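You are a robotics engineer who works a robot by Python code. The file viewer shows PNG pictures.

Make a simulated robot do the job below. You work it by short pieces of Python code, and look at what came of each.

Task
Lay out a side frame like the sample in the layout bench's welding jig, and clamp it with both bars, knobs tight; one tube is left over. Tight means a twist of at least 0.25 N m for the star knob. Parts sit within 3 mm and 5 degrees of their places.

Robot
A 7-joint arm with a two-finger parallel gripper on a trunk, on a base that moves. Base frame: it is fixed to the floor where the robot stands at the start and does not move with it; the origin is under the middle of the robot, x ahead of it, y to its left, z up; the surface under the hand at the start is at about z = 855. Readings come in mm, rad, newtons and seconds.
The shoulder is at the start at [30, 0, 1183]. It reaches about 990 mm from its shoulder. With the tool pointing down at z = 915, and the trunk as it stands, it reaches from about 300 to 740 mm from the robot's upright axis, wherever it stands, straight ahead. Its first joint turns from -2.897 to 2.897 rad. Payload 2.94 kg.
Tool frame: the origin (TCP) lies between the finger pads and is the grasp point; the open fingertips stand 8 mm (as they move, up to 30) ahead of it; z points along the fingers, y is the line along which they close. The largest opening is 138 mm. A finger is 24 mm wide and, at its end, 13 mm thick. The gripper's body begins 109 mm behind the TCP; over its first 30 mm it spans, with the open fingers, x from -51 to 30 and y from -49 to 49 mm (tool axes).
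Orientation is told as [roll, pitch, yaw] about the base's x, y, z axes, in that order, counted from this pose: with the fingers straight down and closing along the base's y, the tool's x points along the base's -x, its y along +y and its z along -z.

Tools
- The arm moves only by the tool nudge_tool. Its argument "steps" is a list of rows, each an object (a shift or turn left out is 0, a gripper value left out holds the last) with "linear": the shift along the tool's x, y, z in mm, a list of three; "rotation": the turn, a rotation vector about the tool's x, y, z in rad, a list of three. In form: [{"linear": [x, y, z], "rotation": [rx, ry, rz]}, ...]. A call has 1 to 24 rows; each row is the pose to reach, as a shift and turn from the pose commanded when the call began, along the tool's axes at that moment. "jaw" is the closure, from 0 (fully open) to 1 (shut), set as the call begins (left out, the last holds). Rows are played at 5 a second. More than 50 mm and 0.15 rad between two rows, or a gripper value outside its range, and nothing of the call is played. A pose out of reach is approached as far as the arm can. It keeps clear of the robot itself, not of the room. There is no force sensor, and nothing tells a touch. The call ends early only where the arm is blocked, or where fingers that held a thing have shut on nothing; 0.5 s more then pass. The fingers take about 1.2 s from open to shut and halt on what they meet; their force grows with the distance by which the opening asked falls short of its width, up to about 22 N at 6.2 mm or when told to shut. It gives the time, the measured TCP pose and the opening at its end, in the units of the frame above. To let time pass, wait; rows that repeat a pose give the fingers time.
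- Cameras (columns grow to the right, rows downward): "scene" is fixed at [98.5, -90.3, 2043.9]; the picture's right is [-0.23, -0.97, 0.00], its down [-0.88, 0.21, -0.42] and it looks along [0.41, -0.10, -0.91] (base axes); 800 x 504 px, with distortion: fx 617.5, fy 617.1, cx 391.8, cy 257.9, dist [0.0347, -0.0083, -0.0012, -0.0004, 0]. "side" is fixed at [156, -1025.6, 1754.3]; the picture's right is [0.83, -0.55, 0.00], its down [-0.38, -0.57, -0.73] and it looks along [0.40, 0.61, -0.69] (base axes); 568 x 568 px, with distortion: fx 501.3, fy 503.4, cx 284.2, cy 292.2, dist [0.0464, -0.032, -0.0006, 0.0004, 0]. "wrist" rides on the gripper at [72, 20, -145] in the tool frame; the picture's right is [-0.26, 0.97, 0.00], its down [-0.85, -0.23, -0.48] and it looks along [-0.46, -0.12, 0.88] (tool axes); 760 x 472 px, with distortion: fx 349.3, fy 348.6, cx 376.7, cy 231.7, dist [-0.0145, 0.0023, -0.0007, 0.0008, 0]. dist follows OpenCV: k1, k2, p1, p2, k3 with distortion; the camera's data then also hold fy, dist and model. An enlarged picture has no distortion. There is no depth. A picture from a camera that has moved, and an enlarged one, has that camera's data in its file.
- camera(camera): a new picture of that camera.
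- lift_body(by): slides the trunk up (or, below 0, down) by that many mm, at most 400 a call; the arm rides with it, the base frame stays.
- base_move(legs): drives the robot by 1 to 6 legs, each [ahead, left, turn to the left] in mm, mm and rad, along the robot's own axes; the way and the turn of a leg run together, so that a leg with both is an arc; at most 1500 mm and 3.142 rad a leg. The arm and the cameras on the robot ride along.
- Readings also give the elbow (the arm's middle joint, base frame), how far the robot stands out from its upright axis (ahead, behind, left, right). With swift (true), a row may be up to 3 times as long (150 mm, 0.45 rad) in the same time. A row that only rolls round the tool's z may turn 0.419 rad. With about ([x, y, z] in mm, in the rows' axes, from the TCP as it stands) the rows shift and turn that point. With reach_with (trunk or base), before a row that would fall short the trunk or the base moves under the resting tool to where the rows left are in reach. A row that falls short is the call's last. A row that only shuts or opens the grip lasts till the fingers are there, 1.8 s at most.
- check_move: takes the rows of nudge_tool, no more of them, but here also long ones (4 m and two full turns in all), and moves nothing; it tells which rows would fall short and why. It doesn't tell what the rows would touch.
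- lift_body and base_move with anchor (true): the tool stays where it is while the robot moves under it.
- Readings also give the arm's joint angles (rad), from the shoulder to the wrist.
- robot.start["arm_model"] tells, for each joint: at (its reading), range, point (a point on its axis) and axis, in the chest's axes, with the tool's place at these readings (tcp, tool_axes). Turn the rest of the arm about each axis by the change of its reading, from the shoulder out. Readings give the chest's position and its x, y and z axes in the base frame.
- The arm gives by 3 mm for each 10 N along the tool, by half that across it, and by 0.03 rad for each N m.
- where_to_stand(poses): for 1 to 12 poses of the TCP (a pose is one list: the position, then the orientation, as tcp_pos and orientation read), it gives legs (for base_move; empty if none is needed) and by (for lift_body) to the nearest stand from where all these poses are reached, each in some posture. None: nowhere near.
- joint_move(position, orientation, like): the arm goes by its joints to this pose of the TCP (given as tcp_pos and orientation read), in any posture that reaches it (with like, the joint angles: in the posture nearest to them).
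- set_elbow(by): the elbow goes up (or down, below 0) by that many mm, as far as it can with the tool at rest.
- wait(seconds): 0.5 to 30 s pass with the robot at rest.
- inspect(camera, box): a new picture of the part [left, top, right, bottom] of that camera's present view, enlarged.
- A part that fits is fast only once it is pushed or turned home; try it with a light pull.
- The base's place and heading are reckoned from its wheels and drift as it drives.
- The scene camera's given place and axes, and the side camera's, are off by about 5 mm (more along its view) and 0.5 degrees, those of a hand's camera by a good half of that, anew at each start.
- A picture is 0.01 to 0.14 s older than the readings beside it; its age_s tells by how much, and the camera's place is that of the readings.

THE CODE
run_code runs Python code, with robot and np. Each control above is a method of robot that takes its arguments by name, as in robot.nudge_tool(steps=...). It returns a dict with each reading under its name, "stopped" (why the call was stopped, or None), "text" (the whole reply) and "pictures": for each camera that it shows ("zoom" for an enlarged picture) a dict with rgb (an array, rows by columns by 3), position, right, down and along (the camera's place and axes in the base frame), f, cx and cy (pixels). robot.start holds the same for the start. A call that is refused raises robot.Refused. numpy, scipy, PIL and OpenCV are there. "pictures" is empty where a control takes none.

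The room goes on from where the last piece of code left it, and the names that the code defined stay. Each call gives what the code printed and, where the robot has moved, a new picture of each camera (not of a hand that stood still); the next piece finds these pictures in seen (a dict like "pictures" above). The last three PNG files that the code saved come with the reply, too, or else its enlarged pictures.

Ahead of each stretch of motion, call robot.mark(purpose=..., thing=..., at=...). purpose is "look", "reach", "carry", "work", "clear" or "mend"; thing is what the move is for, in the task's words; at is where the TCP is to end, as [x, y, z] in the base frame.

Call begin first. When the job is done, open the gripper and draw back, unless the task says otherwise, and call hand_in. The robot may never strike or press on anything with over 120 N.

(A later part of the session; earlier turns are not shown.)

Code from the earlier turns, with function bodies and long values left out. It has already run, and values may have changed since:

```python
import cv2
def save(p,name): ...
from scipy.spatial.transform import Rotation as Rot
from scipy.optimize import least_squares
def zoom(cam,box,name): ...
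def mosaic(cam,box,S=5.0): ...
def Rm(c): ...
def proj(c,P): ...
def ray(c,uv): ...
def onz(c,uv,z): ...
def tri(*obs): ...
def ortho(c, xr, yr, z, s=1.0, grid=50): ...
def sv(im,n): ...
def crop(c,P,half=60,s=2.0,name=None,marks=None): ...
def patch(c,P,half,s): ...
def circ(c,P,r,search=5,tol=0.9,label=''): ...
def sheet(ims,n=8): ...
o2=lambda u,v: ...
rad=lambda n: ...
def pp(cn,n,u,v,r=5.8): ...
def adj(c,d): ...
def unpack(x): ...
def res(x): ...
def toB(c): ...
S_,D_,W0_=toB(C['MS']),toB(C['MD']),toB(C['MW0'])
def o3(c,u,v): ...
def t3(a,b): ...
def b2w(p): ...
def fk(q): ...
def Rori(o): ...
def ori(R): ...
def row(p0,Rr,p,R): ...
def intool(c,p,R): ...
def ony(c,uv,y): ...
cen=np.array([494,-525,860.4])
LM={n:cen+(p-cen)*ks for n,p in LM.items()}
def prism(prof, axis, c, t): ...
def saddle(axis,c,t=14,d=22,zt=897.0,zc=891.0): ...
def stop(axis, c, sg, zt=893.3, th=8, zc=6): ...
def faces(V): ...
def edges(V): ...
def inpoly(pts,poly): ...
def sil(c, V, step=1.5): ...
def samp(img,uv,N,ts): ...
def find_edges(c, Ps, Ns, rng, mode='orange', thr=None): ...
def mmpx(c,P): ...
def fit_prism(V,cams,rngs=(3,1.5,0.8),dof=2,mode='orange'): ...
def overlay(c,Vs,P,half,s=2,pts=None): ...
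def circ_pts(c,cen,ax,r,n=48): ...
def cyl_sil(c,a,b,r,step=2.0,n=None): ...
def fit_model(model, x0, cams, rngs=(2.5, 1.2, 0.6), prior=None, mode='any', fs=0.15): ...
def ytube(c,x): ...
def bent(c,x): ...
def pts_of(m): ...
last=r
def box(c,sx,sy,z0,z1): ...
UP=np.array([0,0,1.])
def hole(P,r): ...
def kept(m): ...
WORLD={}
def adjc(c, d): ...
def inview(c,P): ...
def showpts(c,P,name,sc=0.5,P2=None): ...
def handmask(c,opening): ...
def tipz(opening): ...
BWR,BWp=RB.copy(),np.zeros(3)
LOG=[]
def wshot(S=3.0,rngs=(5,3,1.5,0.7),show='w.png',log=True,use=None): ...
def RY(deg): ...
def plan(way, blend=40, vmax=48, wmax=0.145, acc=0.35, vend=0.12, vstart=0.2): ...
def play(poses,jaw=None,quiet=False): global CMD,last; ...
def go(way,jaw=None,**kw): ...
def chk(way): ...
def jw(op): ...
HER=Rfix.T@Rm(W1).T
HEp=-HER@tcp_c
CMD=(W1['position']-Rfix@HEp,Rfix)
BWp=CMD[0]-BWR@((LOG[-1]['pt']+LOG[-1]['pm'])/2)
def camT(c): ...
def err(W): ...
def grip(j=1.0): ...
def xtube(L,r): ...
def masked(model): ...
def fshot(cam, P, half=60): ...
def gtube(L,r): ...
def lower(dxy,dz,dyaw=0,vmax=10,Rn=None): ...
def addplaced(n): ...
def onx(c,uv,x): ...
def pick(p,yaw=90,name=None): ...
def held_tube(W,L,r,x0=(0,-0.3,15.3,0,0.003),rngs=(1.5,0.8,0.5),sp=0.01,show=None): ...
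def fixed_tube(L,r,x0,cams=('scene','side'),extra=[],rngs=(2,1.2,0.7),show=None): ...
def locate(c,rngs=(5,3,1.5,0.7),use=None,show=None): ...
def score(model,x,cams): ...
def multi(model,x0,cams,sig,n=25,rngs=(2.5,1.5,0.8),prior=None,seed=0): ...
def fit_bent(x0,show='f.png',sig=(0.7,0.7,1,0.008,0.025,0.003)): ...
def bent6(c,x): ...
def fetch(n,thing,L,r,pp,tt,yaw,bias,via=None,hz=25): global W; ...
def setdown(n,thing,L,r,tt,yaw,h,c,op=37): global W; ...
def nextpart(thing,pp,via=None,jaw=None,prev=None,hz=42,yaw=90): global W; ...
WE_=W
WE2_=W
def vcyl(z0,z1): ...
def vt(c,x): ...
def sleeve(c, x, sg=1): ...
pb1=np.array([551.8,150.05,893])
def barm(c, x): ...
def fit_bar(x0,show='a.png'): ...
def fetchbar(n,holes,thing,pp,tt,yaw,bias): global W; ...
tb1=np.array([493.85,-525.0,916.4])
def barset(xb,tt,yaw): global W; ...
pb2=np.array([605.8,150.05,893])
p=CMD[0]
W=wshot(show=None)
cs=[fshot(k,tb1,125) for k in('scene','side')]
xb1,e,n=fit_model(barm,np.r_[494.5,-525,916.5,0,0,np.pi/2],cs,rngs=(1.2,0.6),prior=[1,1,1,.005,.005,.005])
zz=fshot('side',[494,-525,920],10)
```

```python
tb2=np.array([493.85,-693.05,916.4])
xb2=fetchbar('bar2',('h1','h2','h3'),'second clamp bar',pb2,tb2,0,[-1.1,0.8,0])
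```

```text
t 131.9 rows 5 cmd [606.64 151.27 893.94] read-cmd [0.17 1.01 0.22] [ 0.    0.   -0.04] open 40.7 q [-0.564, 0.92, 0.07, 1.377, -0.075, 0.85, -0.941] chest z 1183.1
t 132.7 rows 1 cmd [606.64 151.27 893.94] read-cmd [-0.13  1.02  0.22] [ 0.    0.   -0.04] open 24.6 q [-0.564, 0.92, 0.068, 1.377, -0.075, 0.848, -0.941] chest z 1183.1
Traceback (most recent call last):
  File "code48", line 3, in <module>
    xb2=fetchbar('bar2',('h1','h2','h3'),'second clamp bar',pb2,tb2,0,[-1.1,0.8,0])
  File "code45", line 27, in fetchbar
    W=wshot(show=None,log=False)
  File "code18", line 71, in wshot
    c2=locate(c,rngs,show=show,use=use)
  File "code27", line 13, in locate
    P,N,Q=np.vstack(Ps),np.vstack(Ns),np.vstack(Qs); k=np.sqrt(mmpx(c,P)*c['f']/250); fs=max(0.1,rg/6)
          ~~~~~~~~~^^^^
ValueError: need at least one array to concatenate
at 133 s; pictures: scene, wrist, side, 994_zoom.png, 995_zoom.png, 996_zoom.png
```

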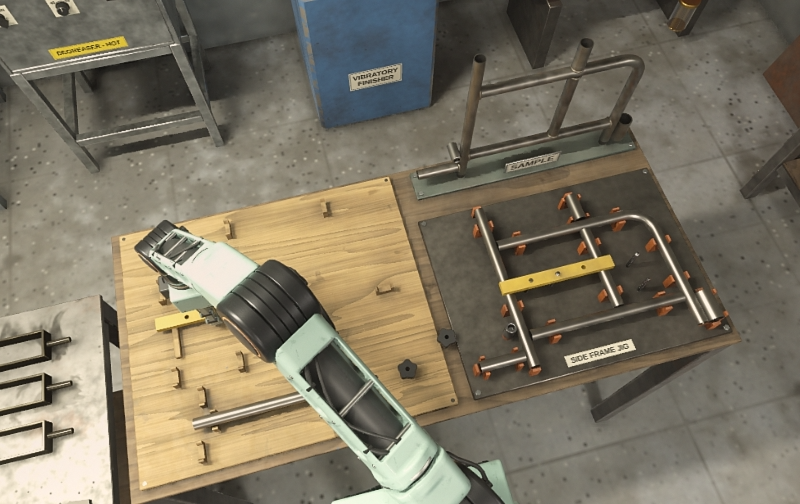

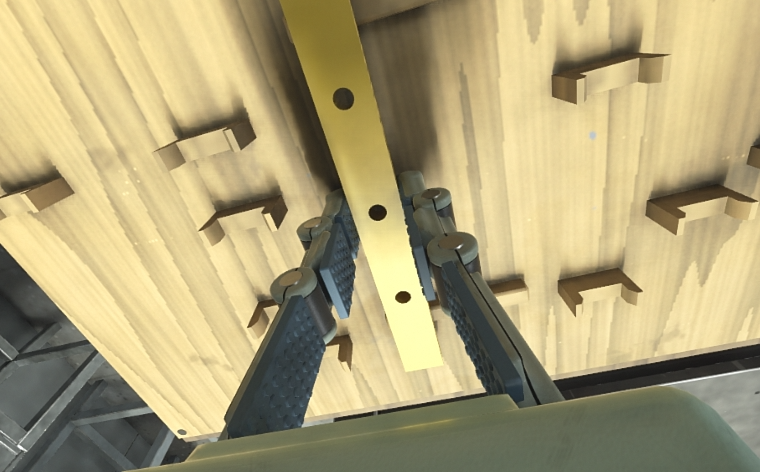

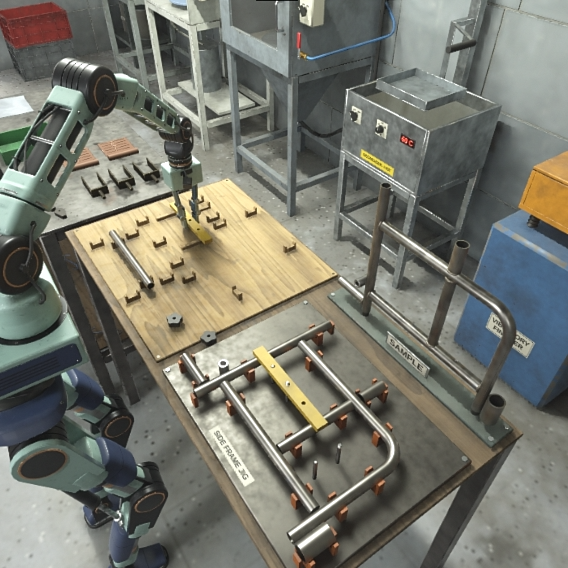

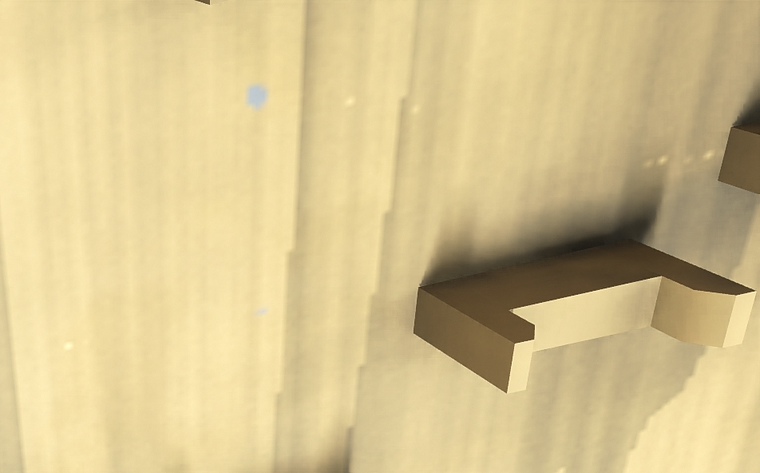

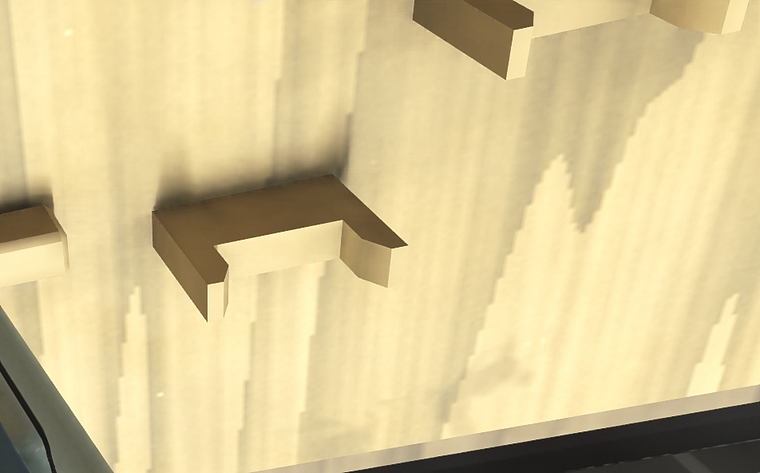

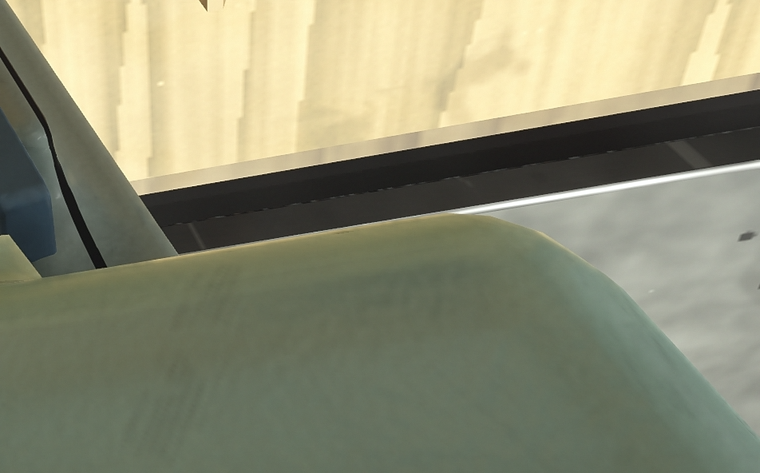

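```python
_loc=locate
def locate(c,rngs=(5,3,1.5,0.7),use=None,show=None):
    try: return _loc(c,rngs,use,show)
    except ValueError:
        c=dict(c); c['q']='no landmarks'; c['pts']=np.zeros((0,3)); return c
W=wshot(show=None,log=False)
x,e,m=fit_model(barm,np.r_[pb2[:2],882.8,0,0,np.pi/2],[W],rngs=(2.5,1.2,0.6),prior=[3,3,1,.01,.03,.03]); h=W['R'].T@(x[:3]-W['p']); print('in hand',h,e,m)
assert np.abs(h-[0,0,11]).max()<2.5
hv=tb2-RY(0)@h+[-1.1,0.8,0]; p=CMD[0]
robot.mark(purpose='carry',thing='second clamp bar',at=list(b2w(hv)))
go([(p+[0,0,100],RY(90)),(hv+[0,0,85],RY(0)),(hv+[0,0,25],RY(0))],blend=[(55,70),(70,30)],vmax=49.5,acc=0.3,vend=0.1)
W=wshot(show=None); xb2=fit_bar(np.r_[W['p']+W['R']@h,0,0,0])
```

```text
fit no landmarks tcp B [606.02 151.41 893.6 ] ori deg [-0.09 -0.   90.13] vs reading [ 0.  0. -0.] [ 0. -0.  0.]
in hand [ 0.38 -0.36 11.18] 0.044 161
t 137.7 rows 23 cmd [ 493.13 -691.89  952.58] read-cmd [1.04 1.4  1.39] [ 0.11 -0.06  0.26] open 24.6 q [0.735, 1.0, -0.358, 1.079, 0.337, 1.119, -1.114] chest z 1183.4
fit (681, 785, 0.072) tcp B [ 494.34 -691.4   951.74] ori deg [-0.05 -0.2   0.14] vs reading [ 1.64  1.12 -0.09] [-0.11 -0.14  0.02]
wrist [ 494.   -691.79  940.49] [-1.21 -0.75  0.22] 0.044 156 in hand [ 0.38 -0.38 11.25]
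fixed [ 493.76 -691.84  941.01] [ 0.32 -0.32  0.09] 0.065 334
all   [ 493.84 -691.78  940.89] [ 0.28 -0.25  0.12] 0.057 458
at 138 s; pictures: scene, wrist, side, a.png
```

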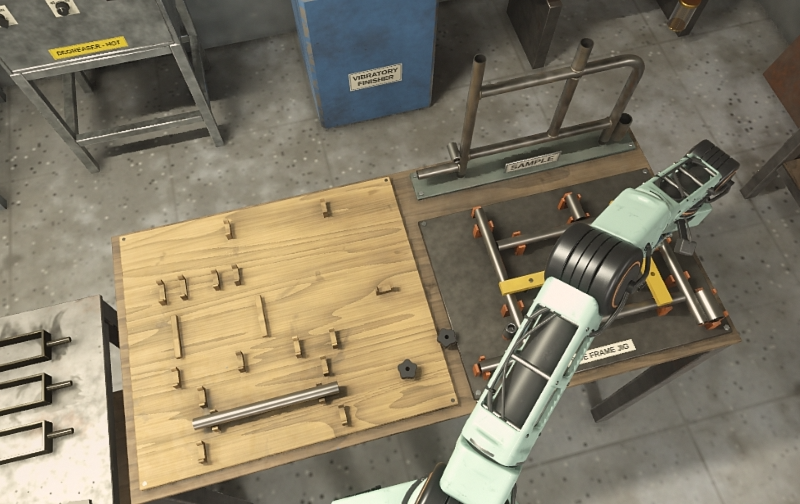

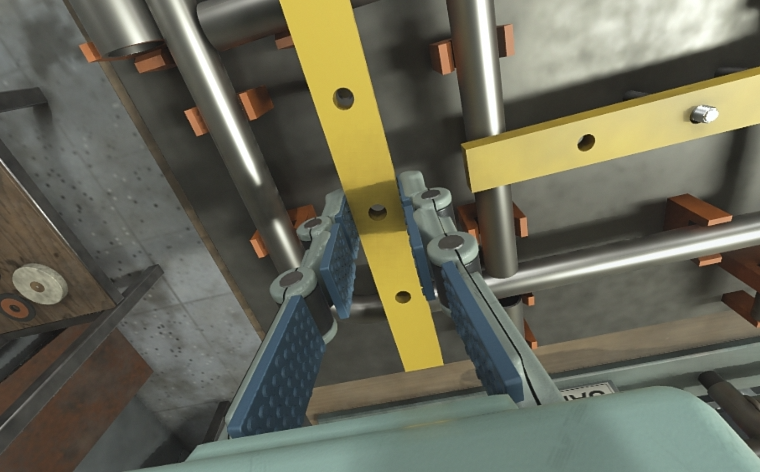

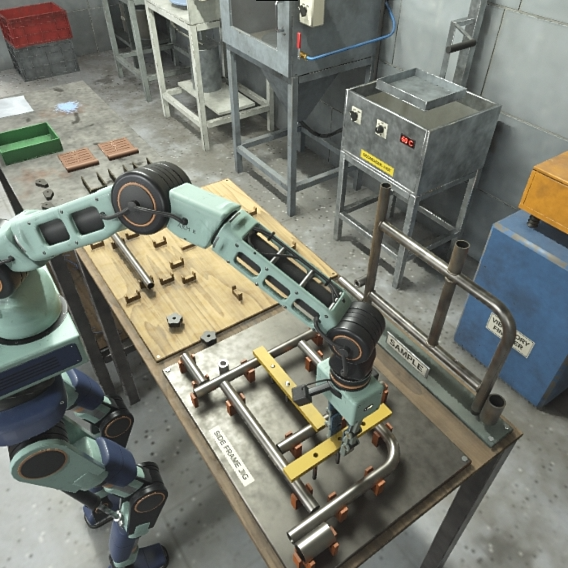

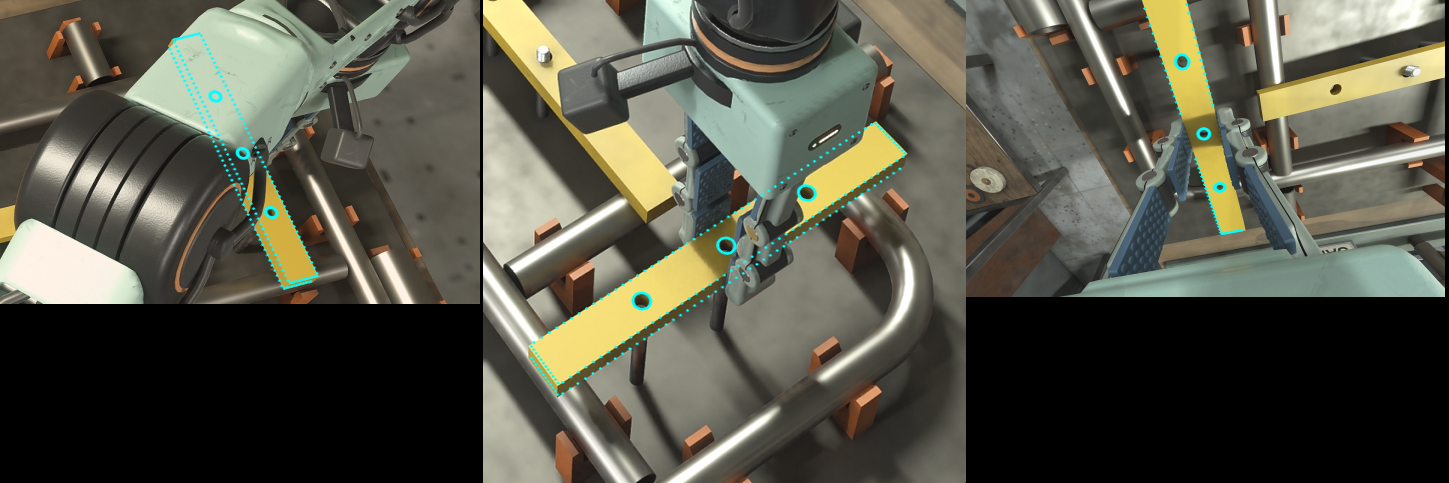

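```python
xb2=barset(xb2,tb2,0)
ims=[]
for n in('k1','k2'):
    for k in('scene','side'):
        cc=fshot(k,LM[n],30); uv,Q,r,im=circ(cc,LM[n],4.3,search=3); print(n,k,Q,r); ims.append(ortho(cc,[LM[n][0]-30,LM[n][0]+30],[LM[n][1]-45,LM[n][1]+30],LM[n][2],5,0))
sv(sheet(ims,4),'b.png')
sv(sheet([crop(W0_,LM['k1']-[0,0,10],100,2),crop(WE_,LM['k1']-[0,0,10],100,2),crop(WE2_,LM['k1']-[0,0,10],100,2)],3),'c.png')
```

```text
t 138.5 rows 2 cmd [ 493.13 -693.16  948.39] read-cmd [ 0.38 -0.32  0.87] [ 0.29 -0.06  0.18] open 24.6 q [0.724, 1.014, -0.387, 1.072, 0.368, 1.121, -1.129] chest z 1183.3
fit (642, 746, 0.077) tcp B [ 494.31 -692.97  947.75] ori deg [-0.   -0.25  0.12] vs reading [ 0.93  1.24 -0.31] [-0.12 -0.07 -0.07]
wrist [ 493.98 -693.36  936.48] [-1.11 -0.82  0.2 ] 0.043 156 in hand [ 0.38 -0.39 11.27]
fixed [ 493.67 -693.6   936.61] [ 0.41 -0.32  0.07] 0.081 324
all   [ 493.85 -693.5   936.44] [ 0.39 -0.22  0.12] 0.101 466
left [ -0.     0.45 -20.04]
t 140.0 rows 6 cmd [ 493.13 -692.84  928.35] read-cmd [0.6  0.27 0.21] [0.29 0.   0.18] open 24.6 q [0.726, 1.042, -0.379, 1.075, 0.372, 1.087, -1.131] chest z 1183.3
fit (542, 649, 0.08) tcp B [ 494.62 -693.1   927.31] ori deg [-0.   -0.16  0.14] vs reading [0.34 1.79 1.13] [-0.06 -0.05 -0.03]
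wrist [ 493.86 -693.16  918.27] [ 1.26  1.28 -0.14] 0.053 158 in hand [ 0.79 -0.06  9.04]
fixed [ 494.14 -693.5   916.29] [ 0.27 -0.17  0.07] 0.074 299
all   [ 494.2  -693.43  916.42] [-0.21 -0.02  0.05] 0.085 353
k1 scene [ 394.12 -190.72  880.74] 4.312081108363417
k1 side [ 394.08 -190.71  880.74] 4.266344867510708
k2 scene [ 437.64 -282.53  874.73] 4.3313247857559745
k2 side [ 437.58 -282.49  874.73] 4.172490462636977
at 140 s; pictures: scene, wrist, side, a.png, b.png, c.png
```

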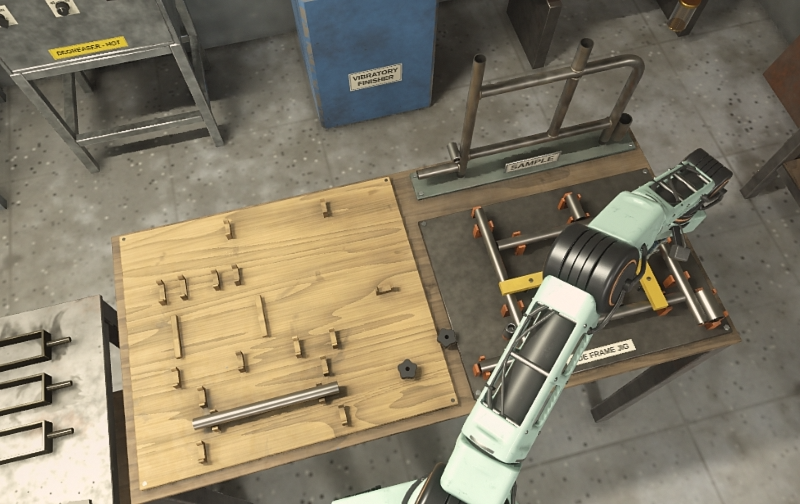

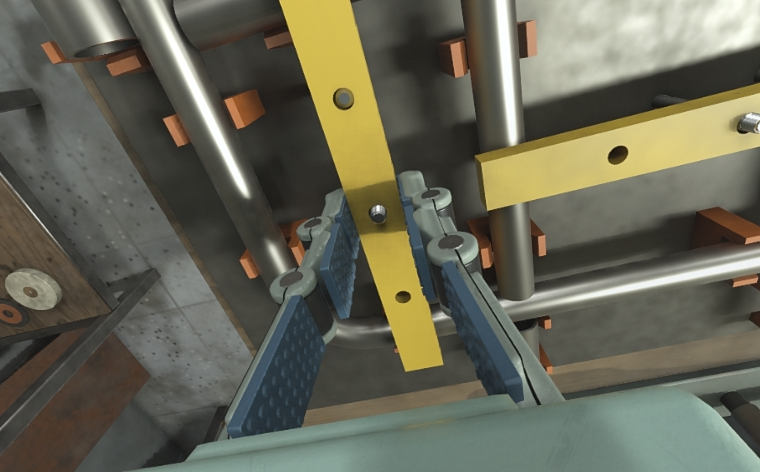

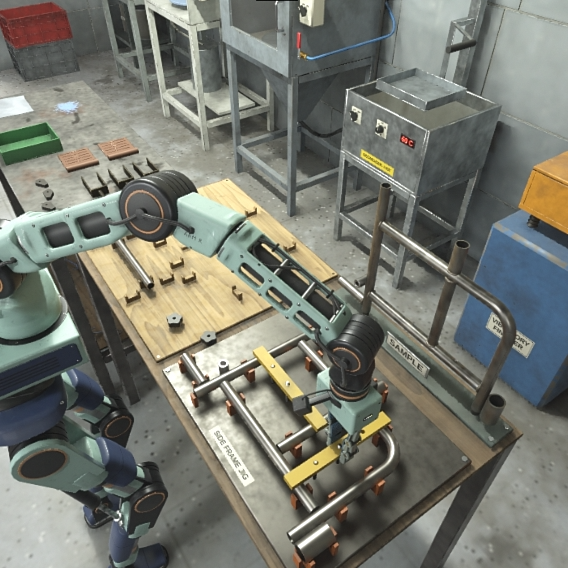

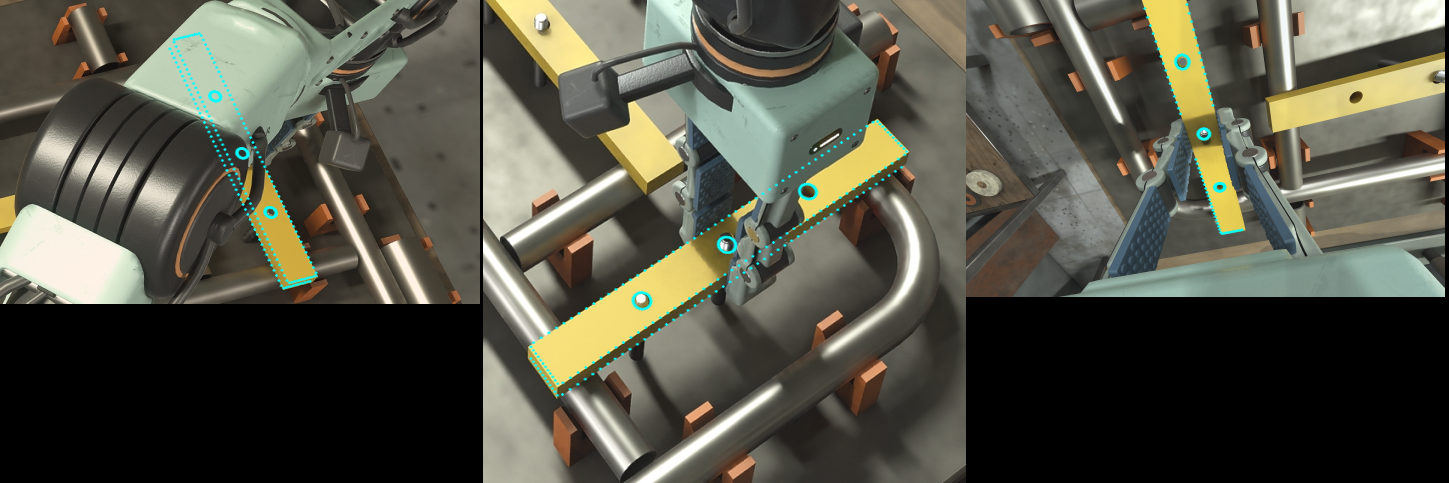

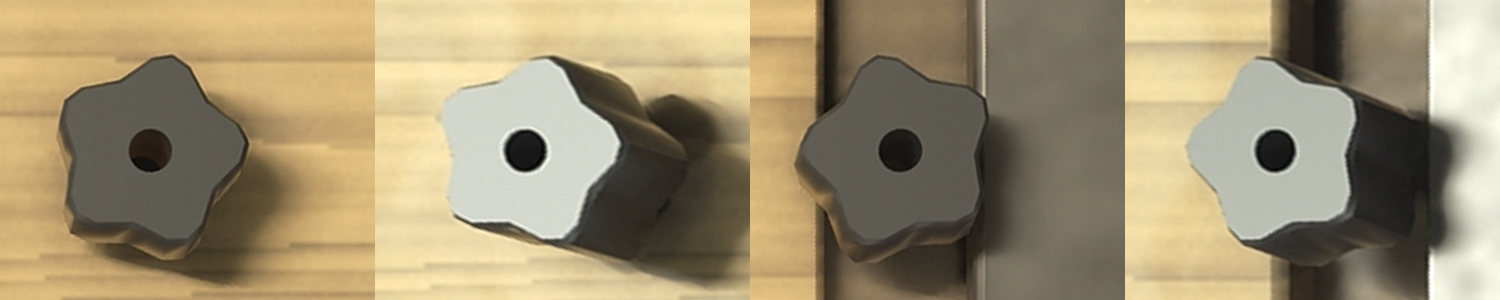

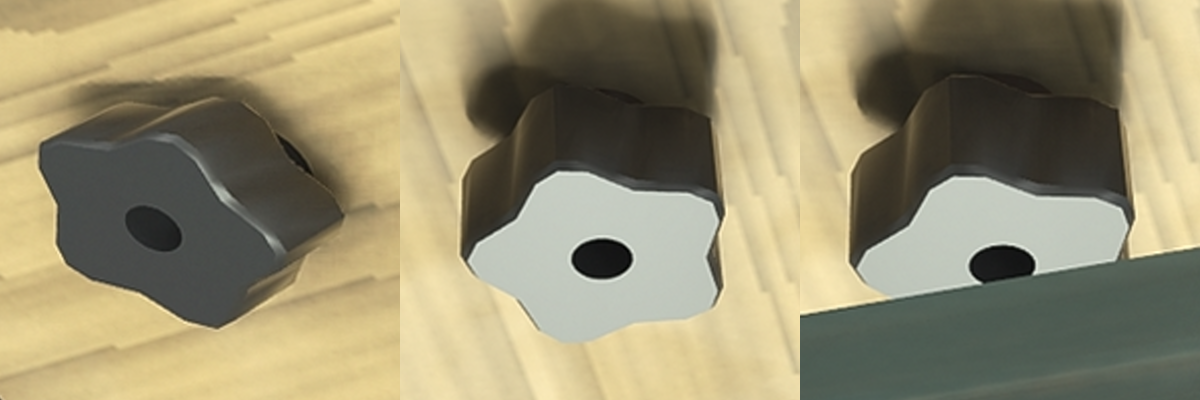

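```python
LG=[l for l in LOG if l['cmd'] is not None]
def f(x,key):
    Rb=Rot.from_rotvec(x[3:6]).as_matrix(); Rh=Rot.from_rotvec(x[8:11]).as_matrix()@HER; ph=HEp+np.r_[x[6:8],0]; r=[]
    for l in LG:
        if key=='cmd': p,R=l['cmd']
        else: p=BWR@((l['pt']+l['pm'])/2)+BWp; R=BWR@Rot.from_matrix([l['Rt'],l['Rr']]).mean().as_matrix()
        Rv=l['cR']@Rh.T; pv=l['cp']-Rv@ph
        r+=list((pv-(Rb@(p-cen)+cen+x[:3]))/0.6)+list(Rot.from_matrix(Rv@(Rb@R).T).as_rotvec()/0.0025)
    return np.array(r)
for key in('read','cmd'):
    s=least_squares(f,np.zeros(11),args=(key,),loss='soft_l1',x_scale='jac'); print(key,s.x[:3],np.degrees(s.x[3:6]),s.x[6:8],np.degrees(s.x[8:]),s.fun.reshape(-1,6).std(0)*[.6,.6,.6,.143,.143,.143])
    Rh=Rot.from_rotvec(s.x[8:11]).as_matrix(); print('  old-frame point (0,-0.36,13) becomes',Rh@(np.array([0,-0.36,13])-HEp)+HEp+np.r_[s.x[6:8],0])
    if key=='read': sr=s
th=np.radians(np.arange(0,360,2.)); rr=np.arange(12,23,0.1)
for n in('k1','k2'):
    Pp=LM[n]+np.stack([np.outer(np.cos(th),rr),np.outer(np.sin(th),rr),np.zeros((len(th),len(rr)))],-1); uv=proj(D_,Pp).astype(np.float32)
    pr=cv2.remap(D_['rgb'],uv[...,0],uv[...,1],cv2.INTER_LINEAR).astype(float); d=np.linalg.norm(pr-pr[:,:10].mean(1,keepdims=True),axis=-1)
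    re=rr[(d>45).argmax(1)]; a5=(re*np.exp(5j*th)).mean()*2; print(n,re.mean(),abs(a5),np.degrees(np.angle(a5))/5,abs((re*np.exp(10j*th)).mean()*2))
sv(np.zeros((8,8,3),np.uint8),'a.png')
```

```text
read [ 1.68 -0.56 -0.35] [ 0.01 -0.02  0.07] [0.81 0.65] [-0.01  0.04  0.12] [0.45 0.47 0.49 0.08 0.1  0.05]
  old-frame point (0,-0.36,13) becomes [ 0.95  0.17 13.05]
cmd [ 1.83 -0.56 -0.23] [ 0.01 -0.01  0.06] [0.74 0.44] [0.03 0.06 0.05] [0.59 0.63 0.64 0.1  0.16 0.12]
  old-frame point (0,-0.36,13) becomes [ 0.91 -0.09 13.06]
k1 16.97388888888887 2.1484183922034754 -12.895046251846006 0.0830226649553925
k2 16.55055555555554 1.8191074628675332 13.070155101208277 0.22481656228185645
at 140 s; pictures: a.png
```

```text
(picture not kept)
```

```python
HEp=HEp+[0.85,0.40,0]; CMD=(CMD[0]+[1.8,-0.55,-0.2],CMD[1]); BWp=BWp+[1.7,-0.55,-0.35]
def knobm(c,x,hole=True):
    # x: top centre, lobe angle (bench frame, upright)
    th=np.radians(np.arange(0,360,4.)); r=17.15+2.0*np.cos(5*th); a=th+x[3]
    P=x[:3]+np.stack([r*np.cos(a),r*np.sin(a),0*a],1); uv=proj(c,P); T=np.roll(uv,-1,0)-np.roll(uv,1,0); T/=np.linalg.norm(T,axis=1)[:,None]
    P2,N2,_=circ_pts(c,x[:3],UP,4.3,60); P=np.vstack([P,P2]); K=inview(c,P); K[-60:]=True
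    return P,np.vstack([np.stack([T[:,1],-T[:,0]],1),N2]),K
def wzoom(W,P):
    c=dict(robot.start['pictures']['wrist'])
    for k in('position','right','down','along'): c[k]=W[k]
    u,v=proj(c,P); z=dict(robot.inspect(camera='wrist',box=[int(u-97),int(v-60),int(u+97),int(v+60)])['pictures']['zoom'])
    for k in('position','right','down','along'): z[k]=W[k]
    return z
def fit_knob(x0,show='a.png',sig=(0.4,0.4,0.8,0.06),n=8):
    cs=[wzoom(W,x0[:3]),fshot('side',x0[:3],30)]
    s,x,e,m=multi(knobm,x0,cs,sig,n=n,rngs=(1.2,0.6,0.35),prior=[3,3,3,.3])
    print('knob top',x[:3],'lobe',round(np.degrees(x[3]),2),e,m,'in hand',W['R'].T@(x[:3]-W['p']),'lobe-yaw',round((np.degrees(x[3]-ori(W['R'])[2])+90+36)%72-36,2))
    if show: sv(sheet([showpts(c,pts_of(knobm(c,x))[::2],None,s) for c,s in zip(cs,(0.9,0.75))],2),show)
    return x
KN={n:fit_model(knobm,np.r_[LM[n],np.radians(a)],[S_,D_,W0_],rngs=(0.6,0.4))[0] for n,a in(('k1',-14),('k2',13.5))}; print({n:(v[:3],np.degrees(v[3])) for n,v in KN.items()})
robot.mark(purpose='clear',thing='second clamp bar',at=list(b2w(CMD[0]+[0,0,60]))); grip(jw(52))
yk=np.degrees(KN['k2'][3])+90; pk=KN['k2'][:3]-RY(yk)@[0,1.3,13.0]; print(yk,pk)
robot.mark(purpose='reach',thing='first star knob',at=list(b2w(pk))); p=CMD[0]
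go([(p+[0,0,70],CMD[1]),(pk+[0,0,100],RY(yk)),(pk+[0,0,32],RY(yk))],blend=[(35,70),(70,45)],vmax=45)
W=wshot(show=None); print(err(W)); xk=fit_knob(KN['k2'])
cs=[fshot(k,tb2,125) for k in('scene','side')]
xb2,e,n=fit_model(barm,np.r_[494.1,-693.4,916.4,0,0,0],cs,rngs=(1.2,0.6),prior=[1,1,1,.005,.005,.005]); print('bar 2',xb2[:3],np.degrees(xb2[3:]),e,n)
WORLD['Pbar2']=((lambda c:kept(barm(c,xb2))),'any')
```

```text
{'k1': (array([ 394.17, -190.71,  880.72]), np.float64(-14.833932030095898)), 'k2': (array([ 437.67, -282.43,  874.71]), np.float64(13.47753154824687))}
t 140.7 rows 1 cmd [ 494.93 -693.39  928.15] read-cmd [-0.1   0.38 -0.34] [-0.   -0.17 -0.28] open 51.5 q [0.724, 1.042, -0.38, 1.077, 0.374, 1.087, -1.122] chest z 1183.3
103.47753154824687 [ 438.93 -282.13  887.71]
t 144.8 rows 18 cmd [ 438.93 -282.13  919.71] read-cmd [-0.11  1.62  0.71] [ 0.08 -0.1  -0.25] open 51.5 q [0.337, 0.398, 0.044, 2.334, -0.038, 0.41, -2.089] chest z 1183.7
fit (248, 292, 0.077) tcp B [ 438.69 -281.65  920.85] ori deg [ -0.11  -0.01 103.25] vs reading [-0.85 -0.72  0.05] [-0.04 -0.05 -0.09]
[-0.25  0.48  1.15]
knob top [ 437.63 -282.46  874.52] lobe 17.09 0.094 218 in hand [ 0.56  1.3  46.33] lobe-yaw 3.84
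bar 2 [ 494.22 -693.52  916.07] [ 0.2  -0.01  0.06] 0.099 480
at 145 s; pictures: scene, wrist, side, a.png
```

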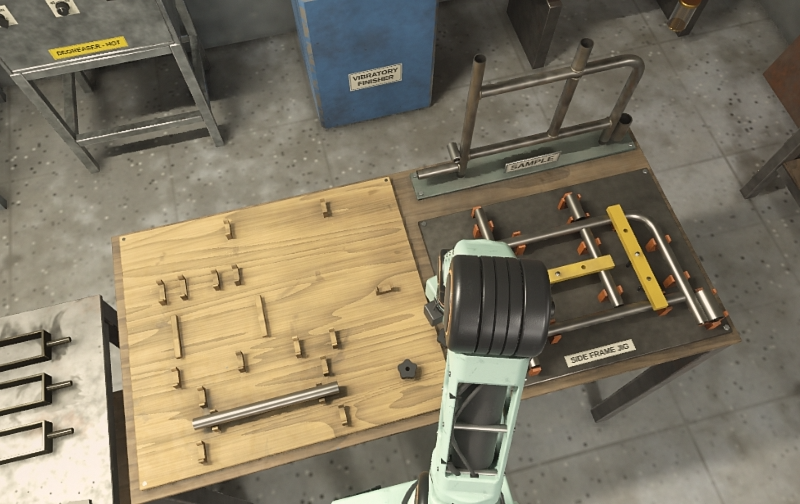

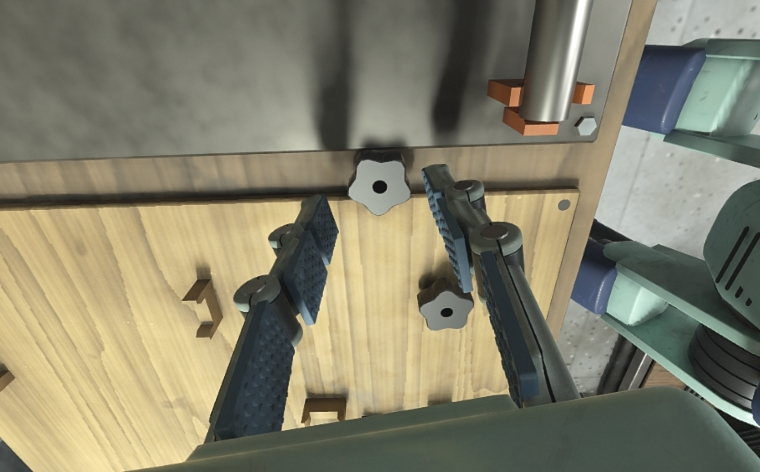

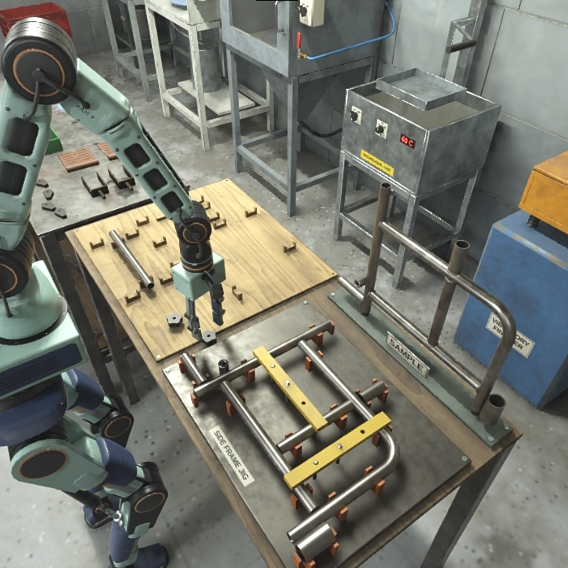

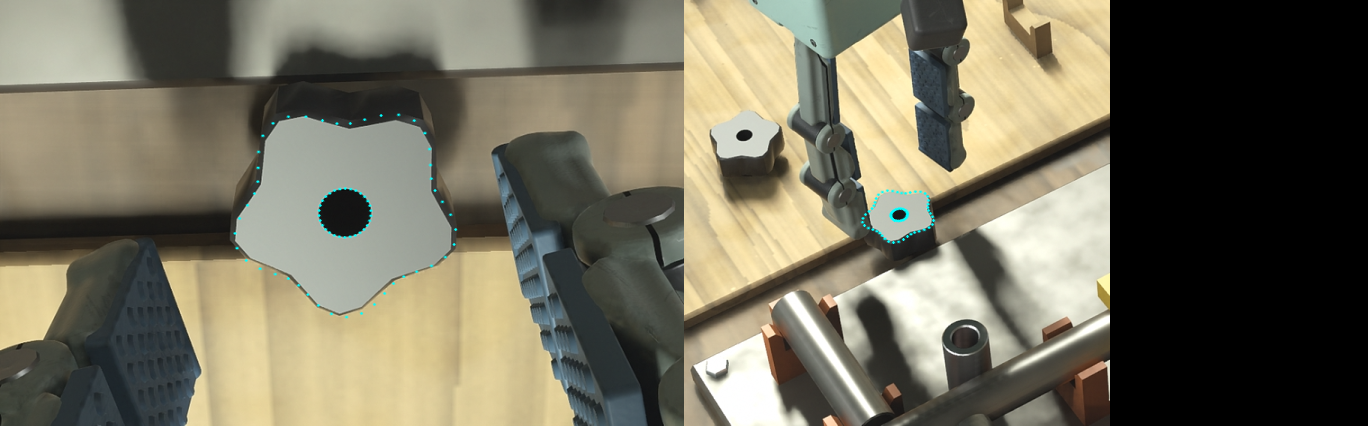

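```python
zk=wzoom(W,xk[:3]); uv,Q,r,im=circ(zk,np.r_[xk[:2],874.65],4.3,search=1.5); print(Q,r)
th=np.radians(np.arange(0,360,1.)); rr=np.arange(12,22,0.02)
Pp=Q+np.stack([np.outer(np.cos(th),rr),np.outer(np.sin(th),rr),np.zeros((len(th),len(rr)))],-1); uv=proj(zk,Pp).astype(np.float32)
pr=cv2.remap(zk['rgb'],uv[...,0],uv[...,1],cv2.INTER_LINEAR).astype(float); d=np.linalg.norm(pr-pr[:,:40].mean(1,keepdims=True),axis=-1); re=rr[(d>60).argmax(1)]
a0=np.angle((re*np.exp(5j*th)).mean())/5; print(np.degrees(a0))
ph=np.arange(0,72,1.); KR=np.median([np.interp(np.degrees(a0)+s*ph+72*k,np.degrees(th),re,period=360) for k in range(5) for s in(-1,1)],0); print(KR[:37:3])
def knobm(c,x):
    t=np.arange(2,360,4.); r=np.interp(t,ph,KR,period=72); a=np.radians(t)+x[3]
    P=x[:3]+np.stack([r*np.cos(a),r*np.sin(a),0*a],1); uv=proj(c,P); T=np.roll(uv,-1,0)-np.roll(uv,1,0); T/=np.linalg.norm(T,axis=1)[:,None]
    P2,N2,_=circ_pts(c,x[:3],UP,4.3,60); P=np.vstack([P,P2])
    return P,np.vstack([np.stack([T[:,1],-T[:,0]],1),N2]),inview(c,P)
xk=fit_knob(np.r_[Q,a0],show=None)
KN['k1']=fit_model(knobm,KN['k1'],[S_,D_,W0_],rngs=(0.6,0.4))[0]; print(np.degrees(KN['k1'][3]))
yk=np.degrees(xk[3])+90; pk=np.r_[xk[:2],874.65]-RY(yk)@[0,1.4,13.0]
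pick(pk,yk,'k2'); W=wshot(show=None); xk=fit_knob(xk)
```

```text
[ 437.65 -282.52  874.65] 4.276322564783559
13.503932517414947
[18.77 18.53 18.21 17.98 17.69 17.   16.41 15.91 15.5  15.13 14.84 14.6  14.44]
knob top [ 437.61 -282.46  874.52] lobe 13.92 0.087 271 in hand [ 0.55  1.32 46.33] lobe-yaw 0.68
-13.62518500682672
t 145.9 rows 4 cmd [ 439.15 -282.46  886.85] read-cmd [0.27 1.64 3.47] [-0.03 -0.12 -0.3 ] open 51.5 q [0.332, 0.492, 0.037, 2.328, -0.054, 0.321, -2.082] chest z 1183.9
t 146.7 rows 1 cmd [ 439.15 -282.46  886.85] read-cmd [-1.26 -0.14  2.67] [-0.08  0.33  0.16] open 36.6 q [0.328, 0.492, 0.035, 2.328, -0.061, 0.326, -2.082] chest z 1183.2
fit (198, 232, 0.101) tcp B [ 437.73 -283.28  890.62] ori deg [ -0.1   -0.07 104.14] vs reading [-2.08 -0.04  2.59] [ 0.22 -0.24 -0.01]
knob top [ 437.52 -281.81  873.86] lobe 14.79 0.138 252 in hand [-1.46 -0.13 16.76] lobe-yaw 0.65
at 147 s; pictures: scene, wrist, side, a.png
```

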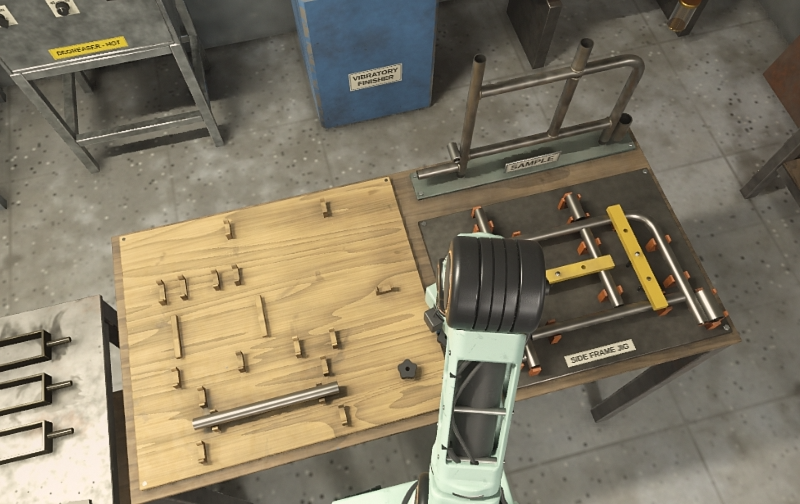

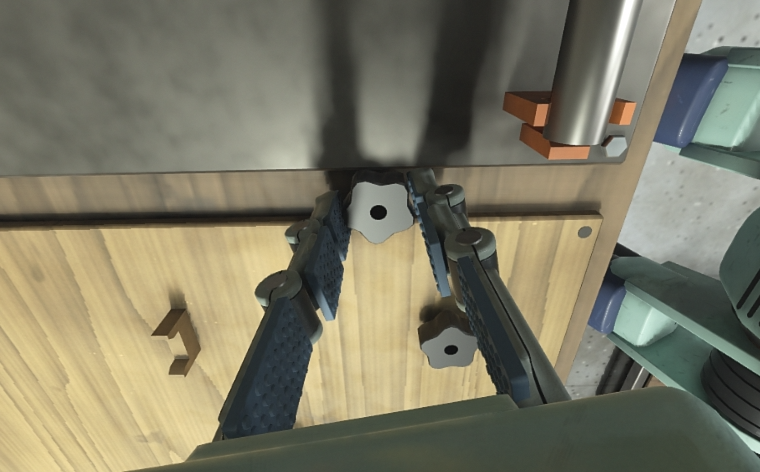

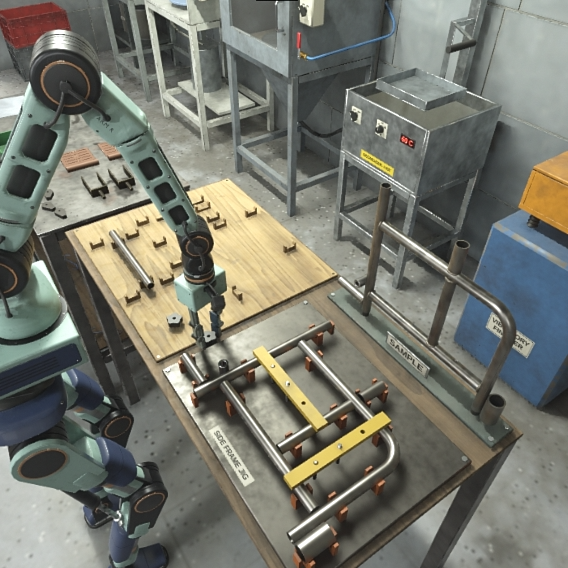

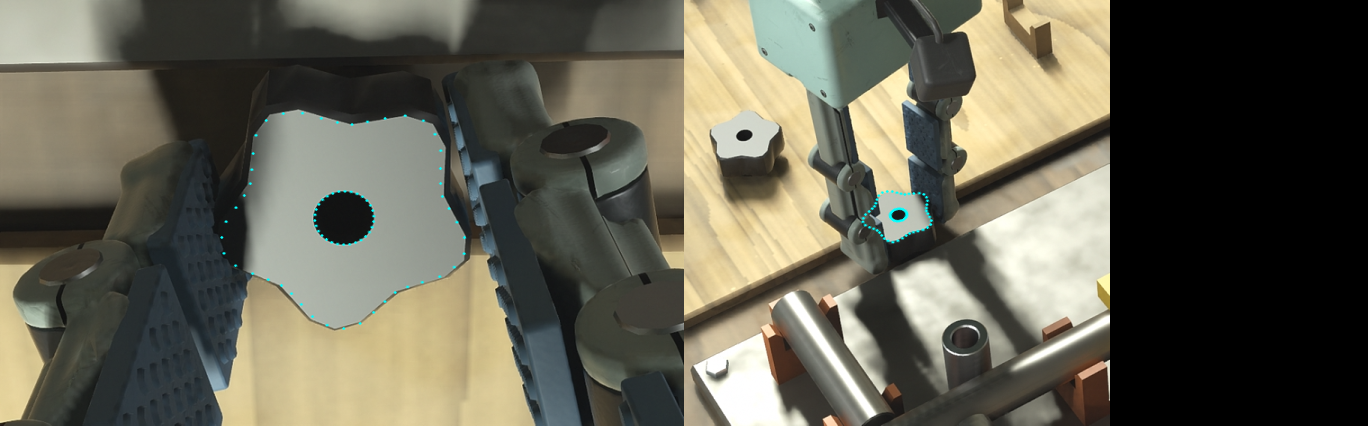

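```python
FL=np.diag([-1.,1,-1])
def knob_in_hand(h0,ang0,show=None):
    # upright copy of the tool frame, so that the bench model of the knob can be used
    c=dict(position=FL@HEp); c['right'],c['down'],c['along']=(FL@HER).T
    z=wzoom(c,FL@np.array(h0,float)); s,x,e,m=multi(knobm,np.r_[FL@np.array(h0,float),np.radians(ang0-90)],[z],(0.5,0.5,1,0.04),n=10,rngs=(1.0,0.5,0.3),prior=[3,3,5,.3])
    h=FL@x[:3]; a=(np.degrees(x[3])+90+36)%72-36; print('knob in hand',h,'lobe-yaw',round(a,2),e,m,round(s))
    if show: showpts(z,pts_of(knobm(z,x))[::2],show,0.7)
    return h,a
hk,ak=knob_in_hand([0,1,13.5],0,'a.png')
print('tcp if the knob has not moved',np.array([437.6,-282.5,874.65])-CMD[1]@hk,'cmd',CMD[0])
def fkB(r):
    p,R,_=fk(np.array(r['joint angles'])); Rc=np.array(r['chest axes']).T; return BWR@(Rc@p+r['chest position'])+BWp,BWR@Rc@R
print(fkB(last)[0])
ct=camT(zk); zz=wzoom(W,xk[:3]); ct=camT(zz); print([ony(ct,np.array(uv)/0.9,y) for uv,y in(((207,141),-18.3),)])
```

```text
knob in hand [-0.19  0.14 13.92] lobe-yaw -0.77 0.065 145 132
tcp if the knob has not moved [ 437.78 -282.65  888.57] cmd [ 439.15 -282.46  886.85]
[ 438.95 -281.66  889.7 ]
[array([ 10.34, -18.3 ,  28.53])]
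at 147 s; pictures: a.png
```

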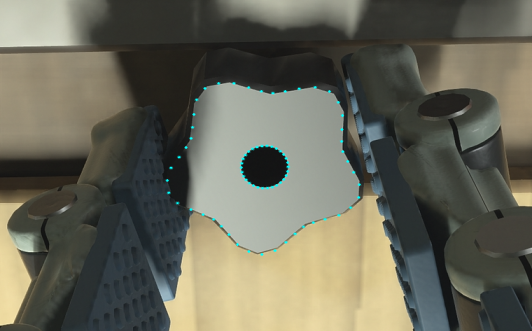

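```python
ST1=np.array([493.88,-525.0,922.9]); ST2=np.array([493.88,-693.1,922.9])
def knob_to(ST,yaw,hk,thing):
    global W
    hv=ST+[0,0,22+3.5]-RY(yaw)@hk; p=CMD[0]
    robot.mark(purpose='carry',thing=thing,at=list(b2w(hv-[0,0,5])))
    go([(p+[0,0,125],CMD[1]),(hv+[0,0,55],RY(yaw)),(hv,RY(yaw))],blend=[(65,70),(65,28)],vmax=42,acc=0.3,vend=0.1)
    W=wshot(show=None)
def knob_state(h0,a0,show='a.png'):
    h,a=knob_in_hand(h0,a0); top=W['p']+W['R']@h; ang=np.radians(a-90)+ori(W['R'])[2]
    cD=fshot('side',top,30); cS=fshot('scene',top,30); z=wzoom(W,top)
    x,e,m=fit_model(knobm,np.r_[top,ang],[z,cD],rngs=(1.0,0.5,0.35),prior=[2,2,2,.05])
    print('top (wrist)',top,' with side',x[:3],e,m,'lobe',round(np.degrees(x[3])%72,2))
    if show: sv(sheet([showpts(c,pts_of(knobm(c,x))[::3],None,s) for c,s in zip((z,cD),(0.7,0.8))],2),show)
    return h,a,top,x
knob_to(ST1,116,hk,'first star knob')
hk,ak,top,xk=knob_state(hk,ak)
```

```text
t 149.7 rows 13 cmd [ 494.09 -525.11  962.32] read-cmd [-1.24  1.16 -0.  ] [-0.1  -0.18  0.  ] open 36.6 q [0.717, 0.627, -0.003, 1.709, 0.003, 0.801, -2.773] chest z 1184.4
fit (561, 726, 0.083) tcp B [ 493.82 -523.56  962.25] ori deg [ -0.15   0.3  116.  ] vs reading [-0.26  0.23 -0.19] [-0.11 -0.08 -0.03]
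knob in hand [-0.15  0.13 13.9 ] lobe-yaw -1.32 0.058 131 120
top (wrist) [ 493.7  -523.53  948.35]  with side [ 493.62 -523.14  947.39] 0.081 204 lobe 25.34
at 150 s; pictures: scene, wrist, side, a.png
```

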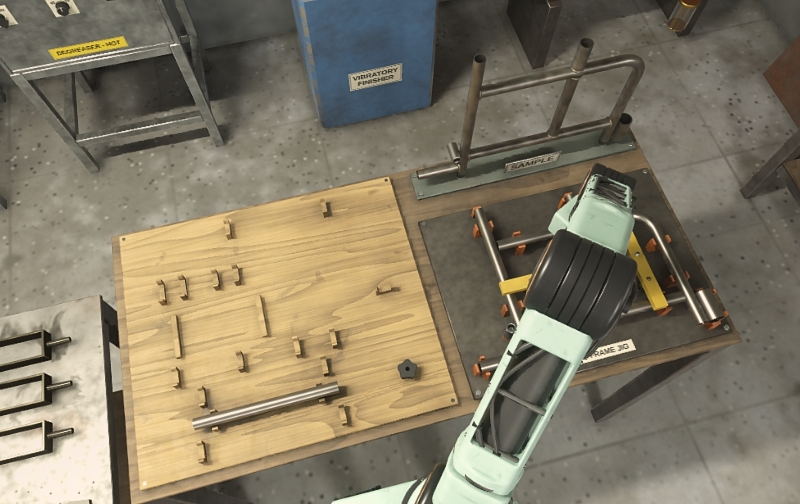

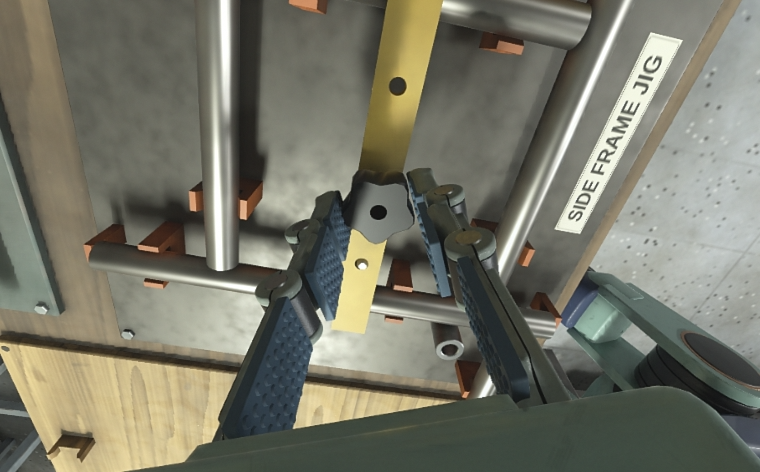

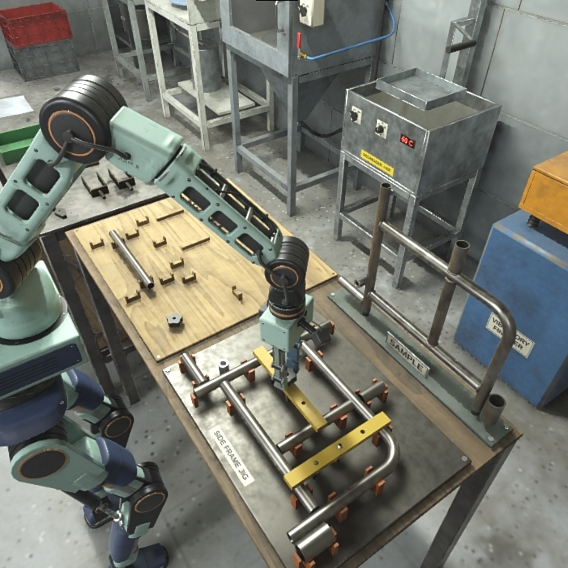

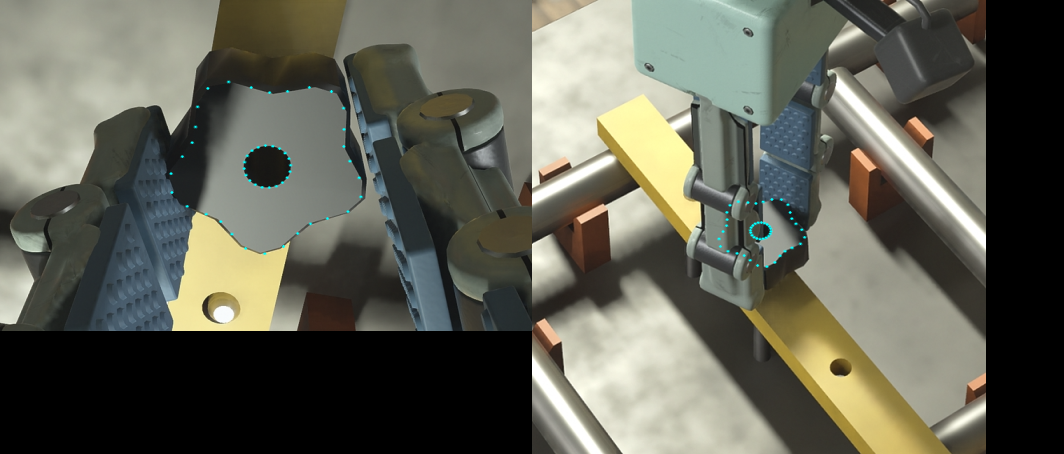

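```python
p=CMD[0]
play([(p+[0.1,-0.9,-0.9],CMD[1]),(p+[0.15,-1.6,-2.0],CMD[1])])
W=wshot(show=None); hk,ak,top,xk=knob_state(hk,ak,None)
d=ST1-(top+xk[:3])/2; print(d); assert np.hypot(*d[:2])<1.0
p=CMD[0]; dz=d[2]+22-3.0
play([(p+[d[0]*0.6,d[1]*0.6,dz*f],CMD[1]) for f in(0.25,0.65,1.0)])
W=wshot(show=None); hk,ak,top,xk=knob_state(hk,ak); print(err(W)); print(last['text'].split('\n')[-1])
print(chk([(CMD[0],RY(116-a)) for a in(80,160,240,324)]))
```

```text
t 150.4 rows 2 cmd [ 494.24 -526.71  960.32] read-cmd [0.77 0.82 2.  ] [-0.1  -0.18  0.  ] open 36.6 q [0.721, 0.634, -0.003, 1.7, 0.003, 0.803, -2.775] chest z 1184.4
fit (577, 762, 0.085) tcp B [ 494.54 -526.12  961.11] ori deg [ -0.19   0.29 115.97] vs reading [-1.32  0.33 -0.53] [-0.15 -0.11 -0.09]
knob in hand [-0.11  0.15 13.77] lobe-yaw -0.83 0.065 131 125
top (wrist) [ 494.42 -526.13  947.34]  with side [ 494.36 -525.84  946.71] 0.072 206 lobe 25.25
[ -0.51   0.98 -24.13]
Traceback (most recent call last):
  File "code56", line 5, in <module>
    d=ST1-(top+xk[:3])/2; print(d); assert np.hypot(*d[:2])<1.0
                                           ^^^^^^^^^^^^^^^^^^^^
AssertionError
at 150 s; pictures: scene, wrist, side, 1174_zoom.png, 1175_zoom.png, 1176_zoom.png
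```

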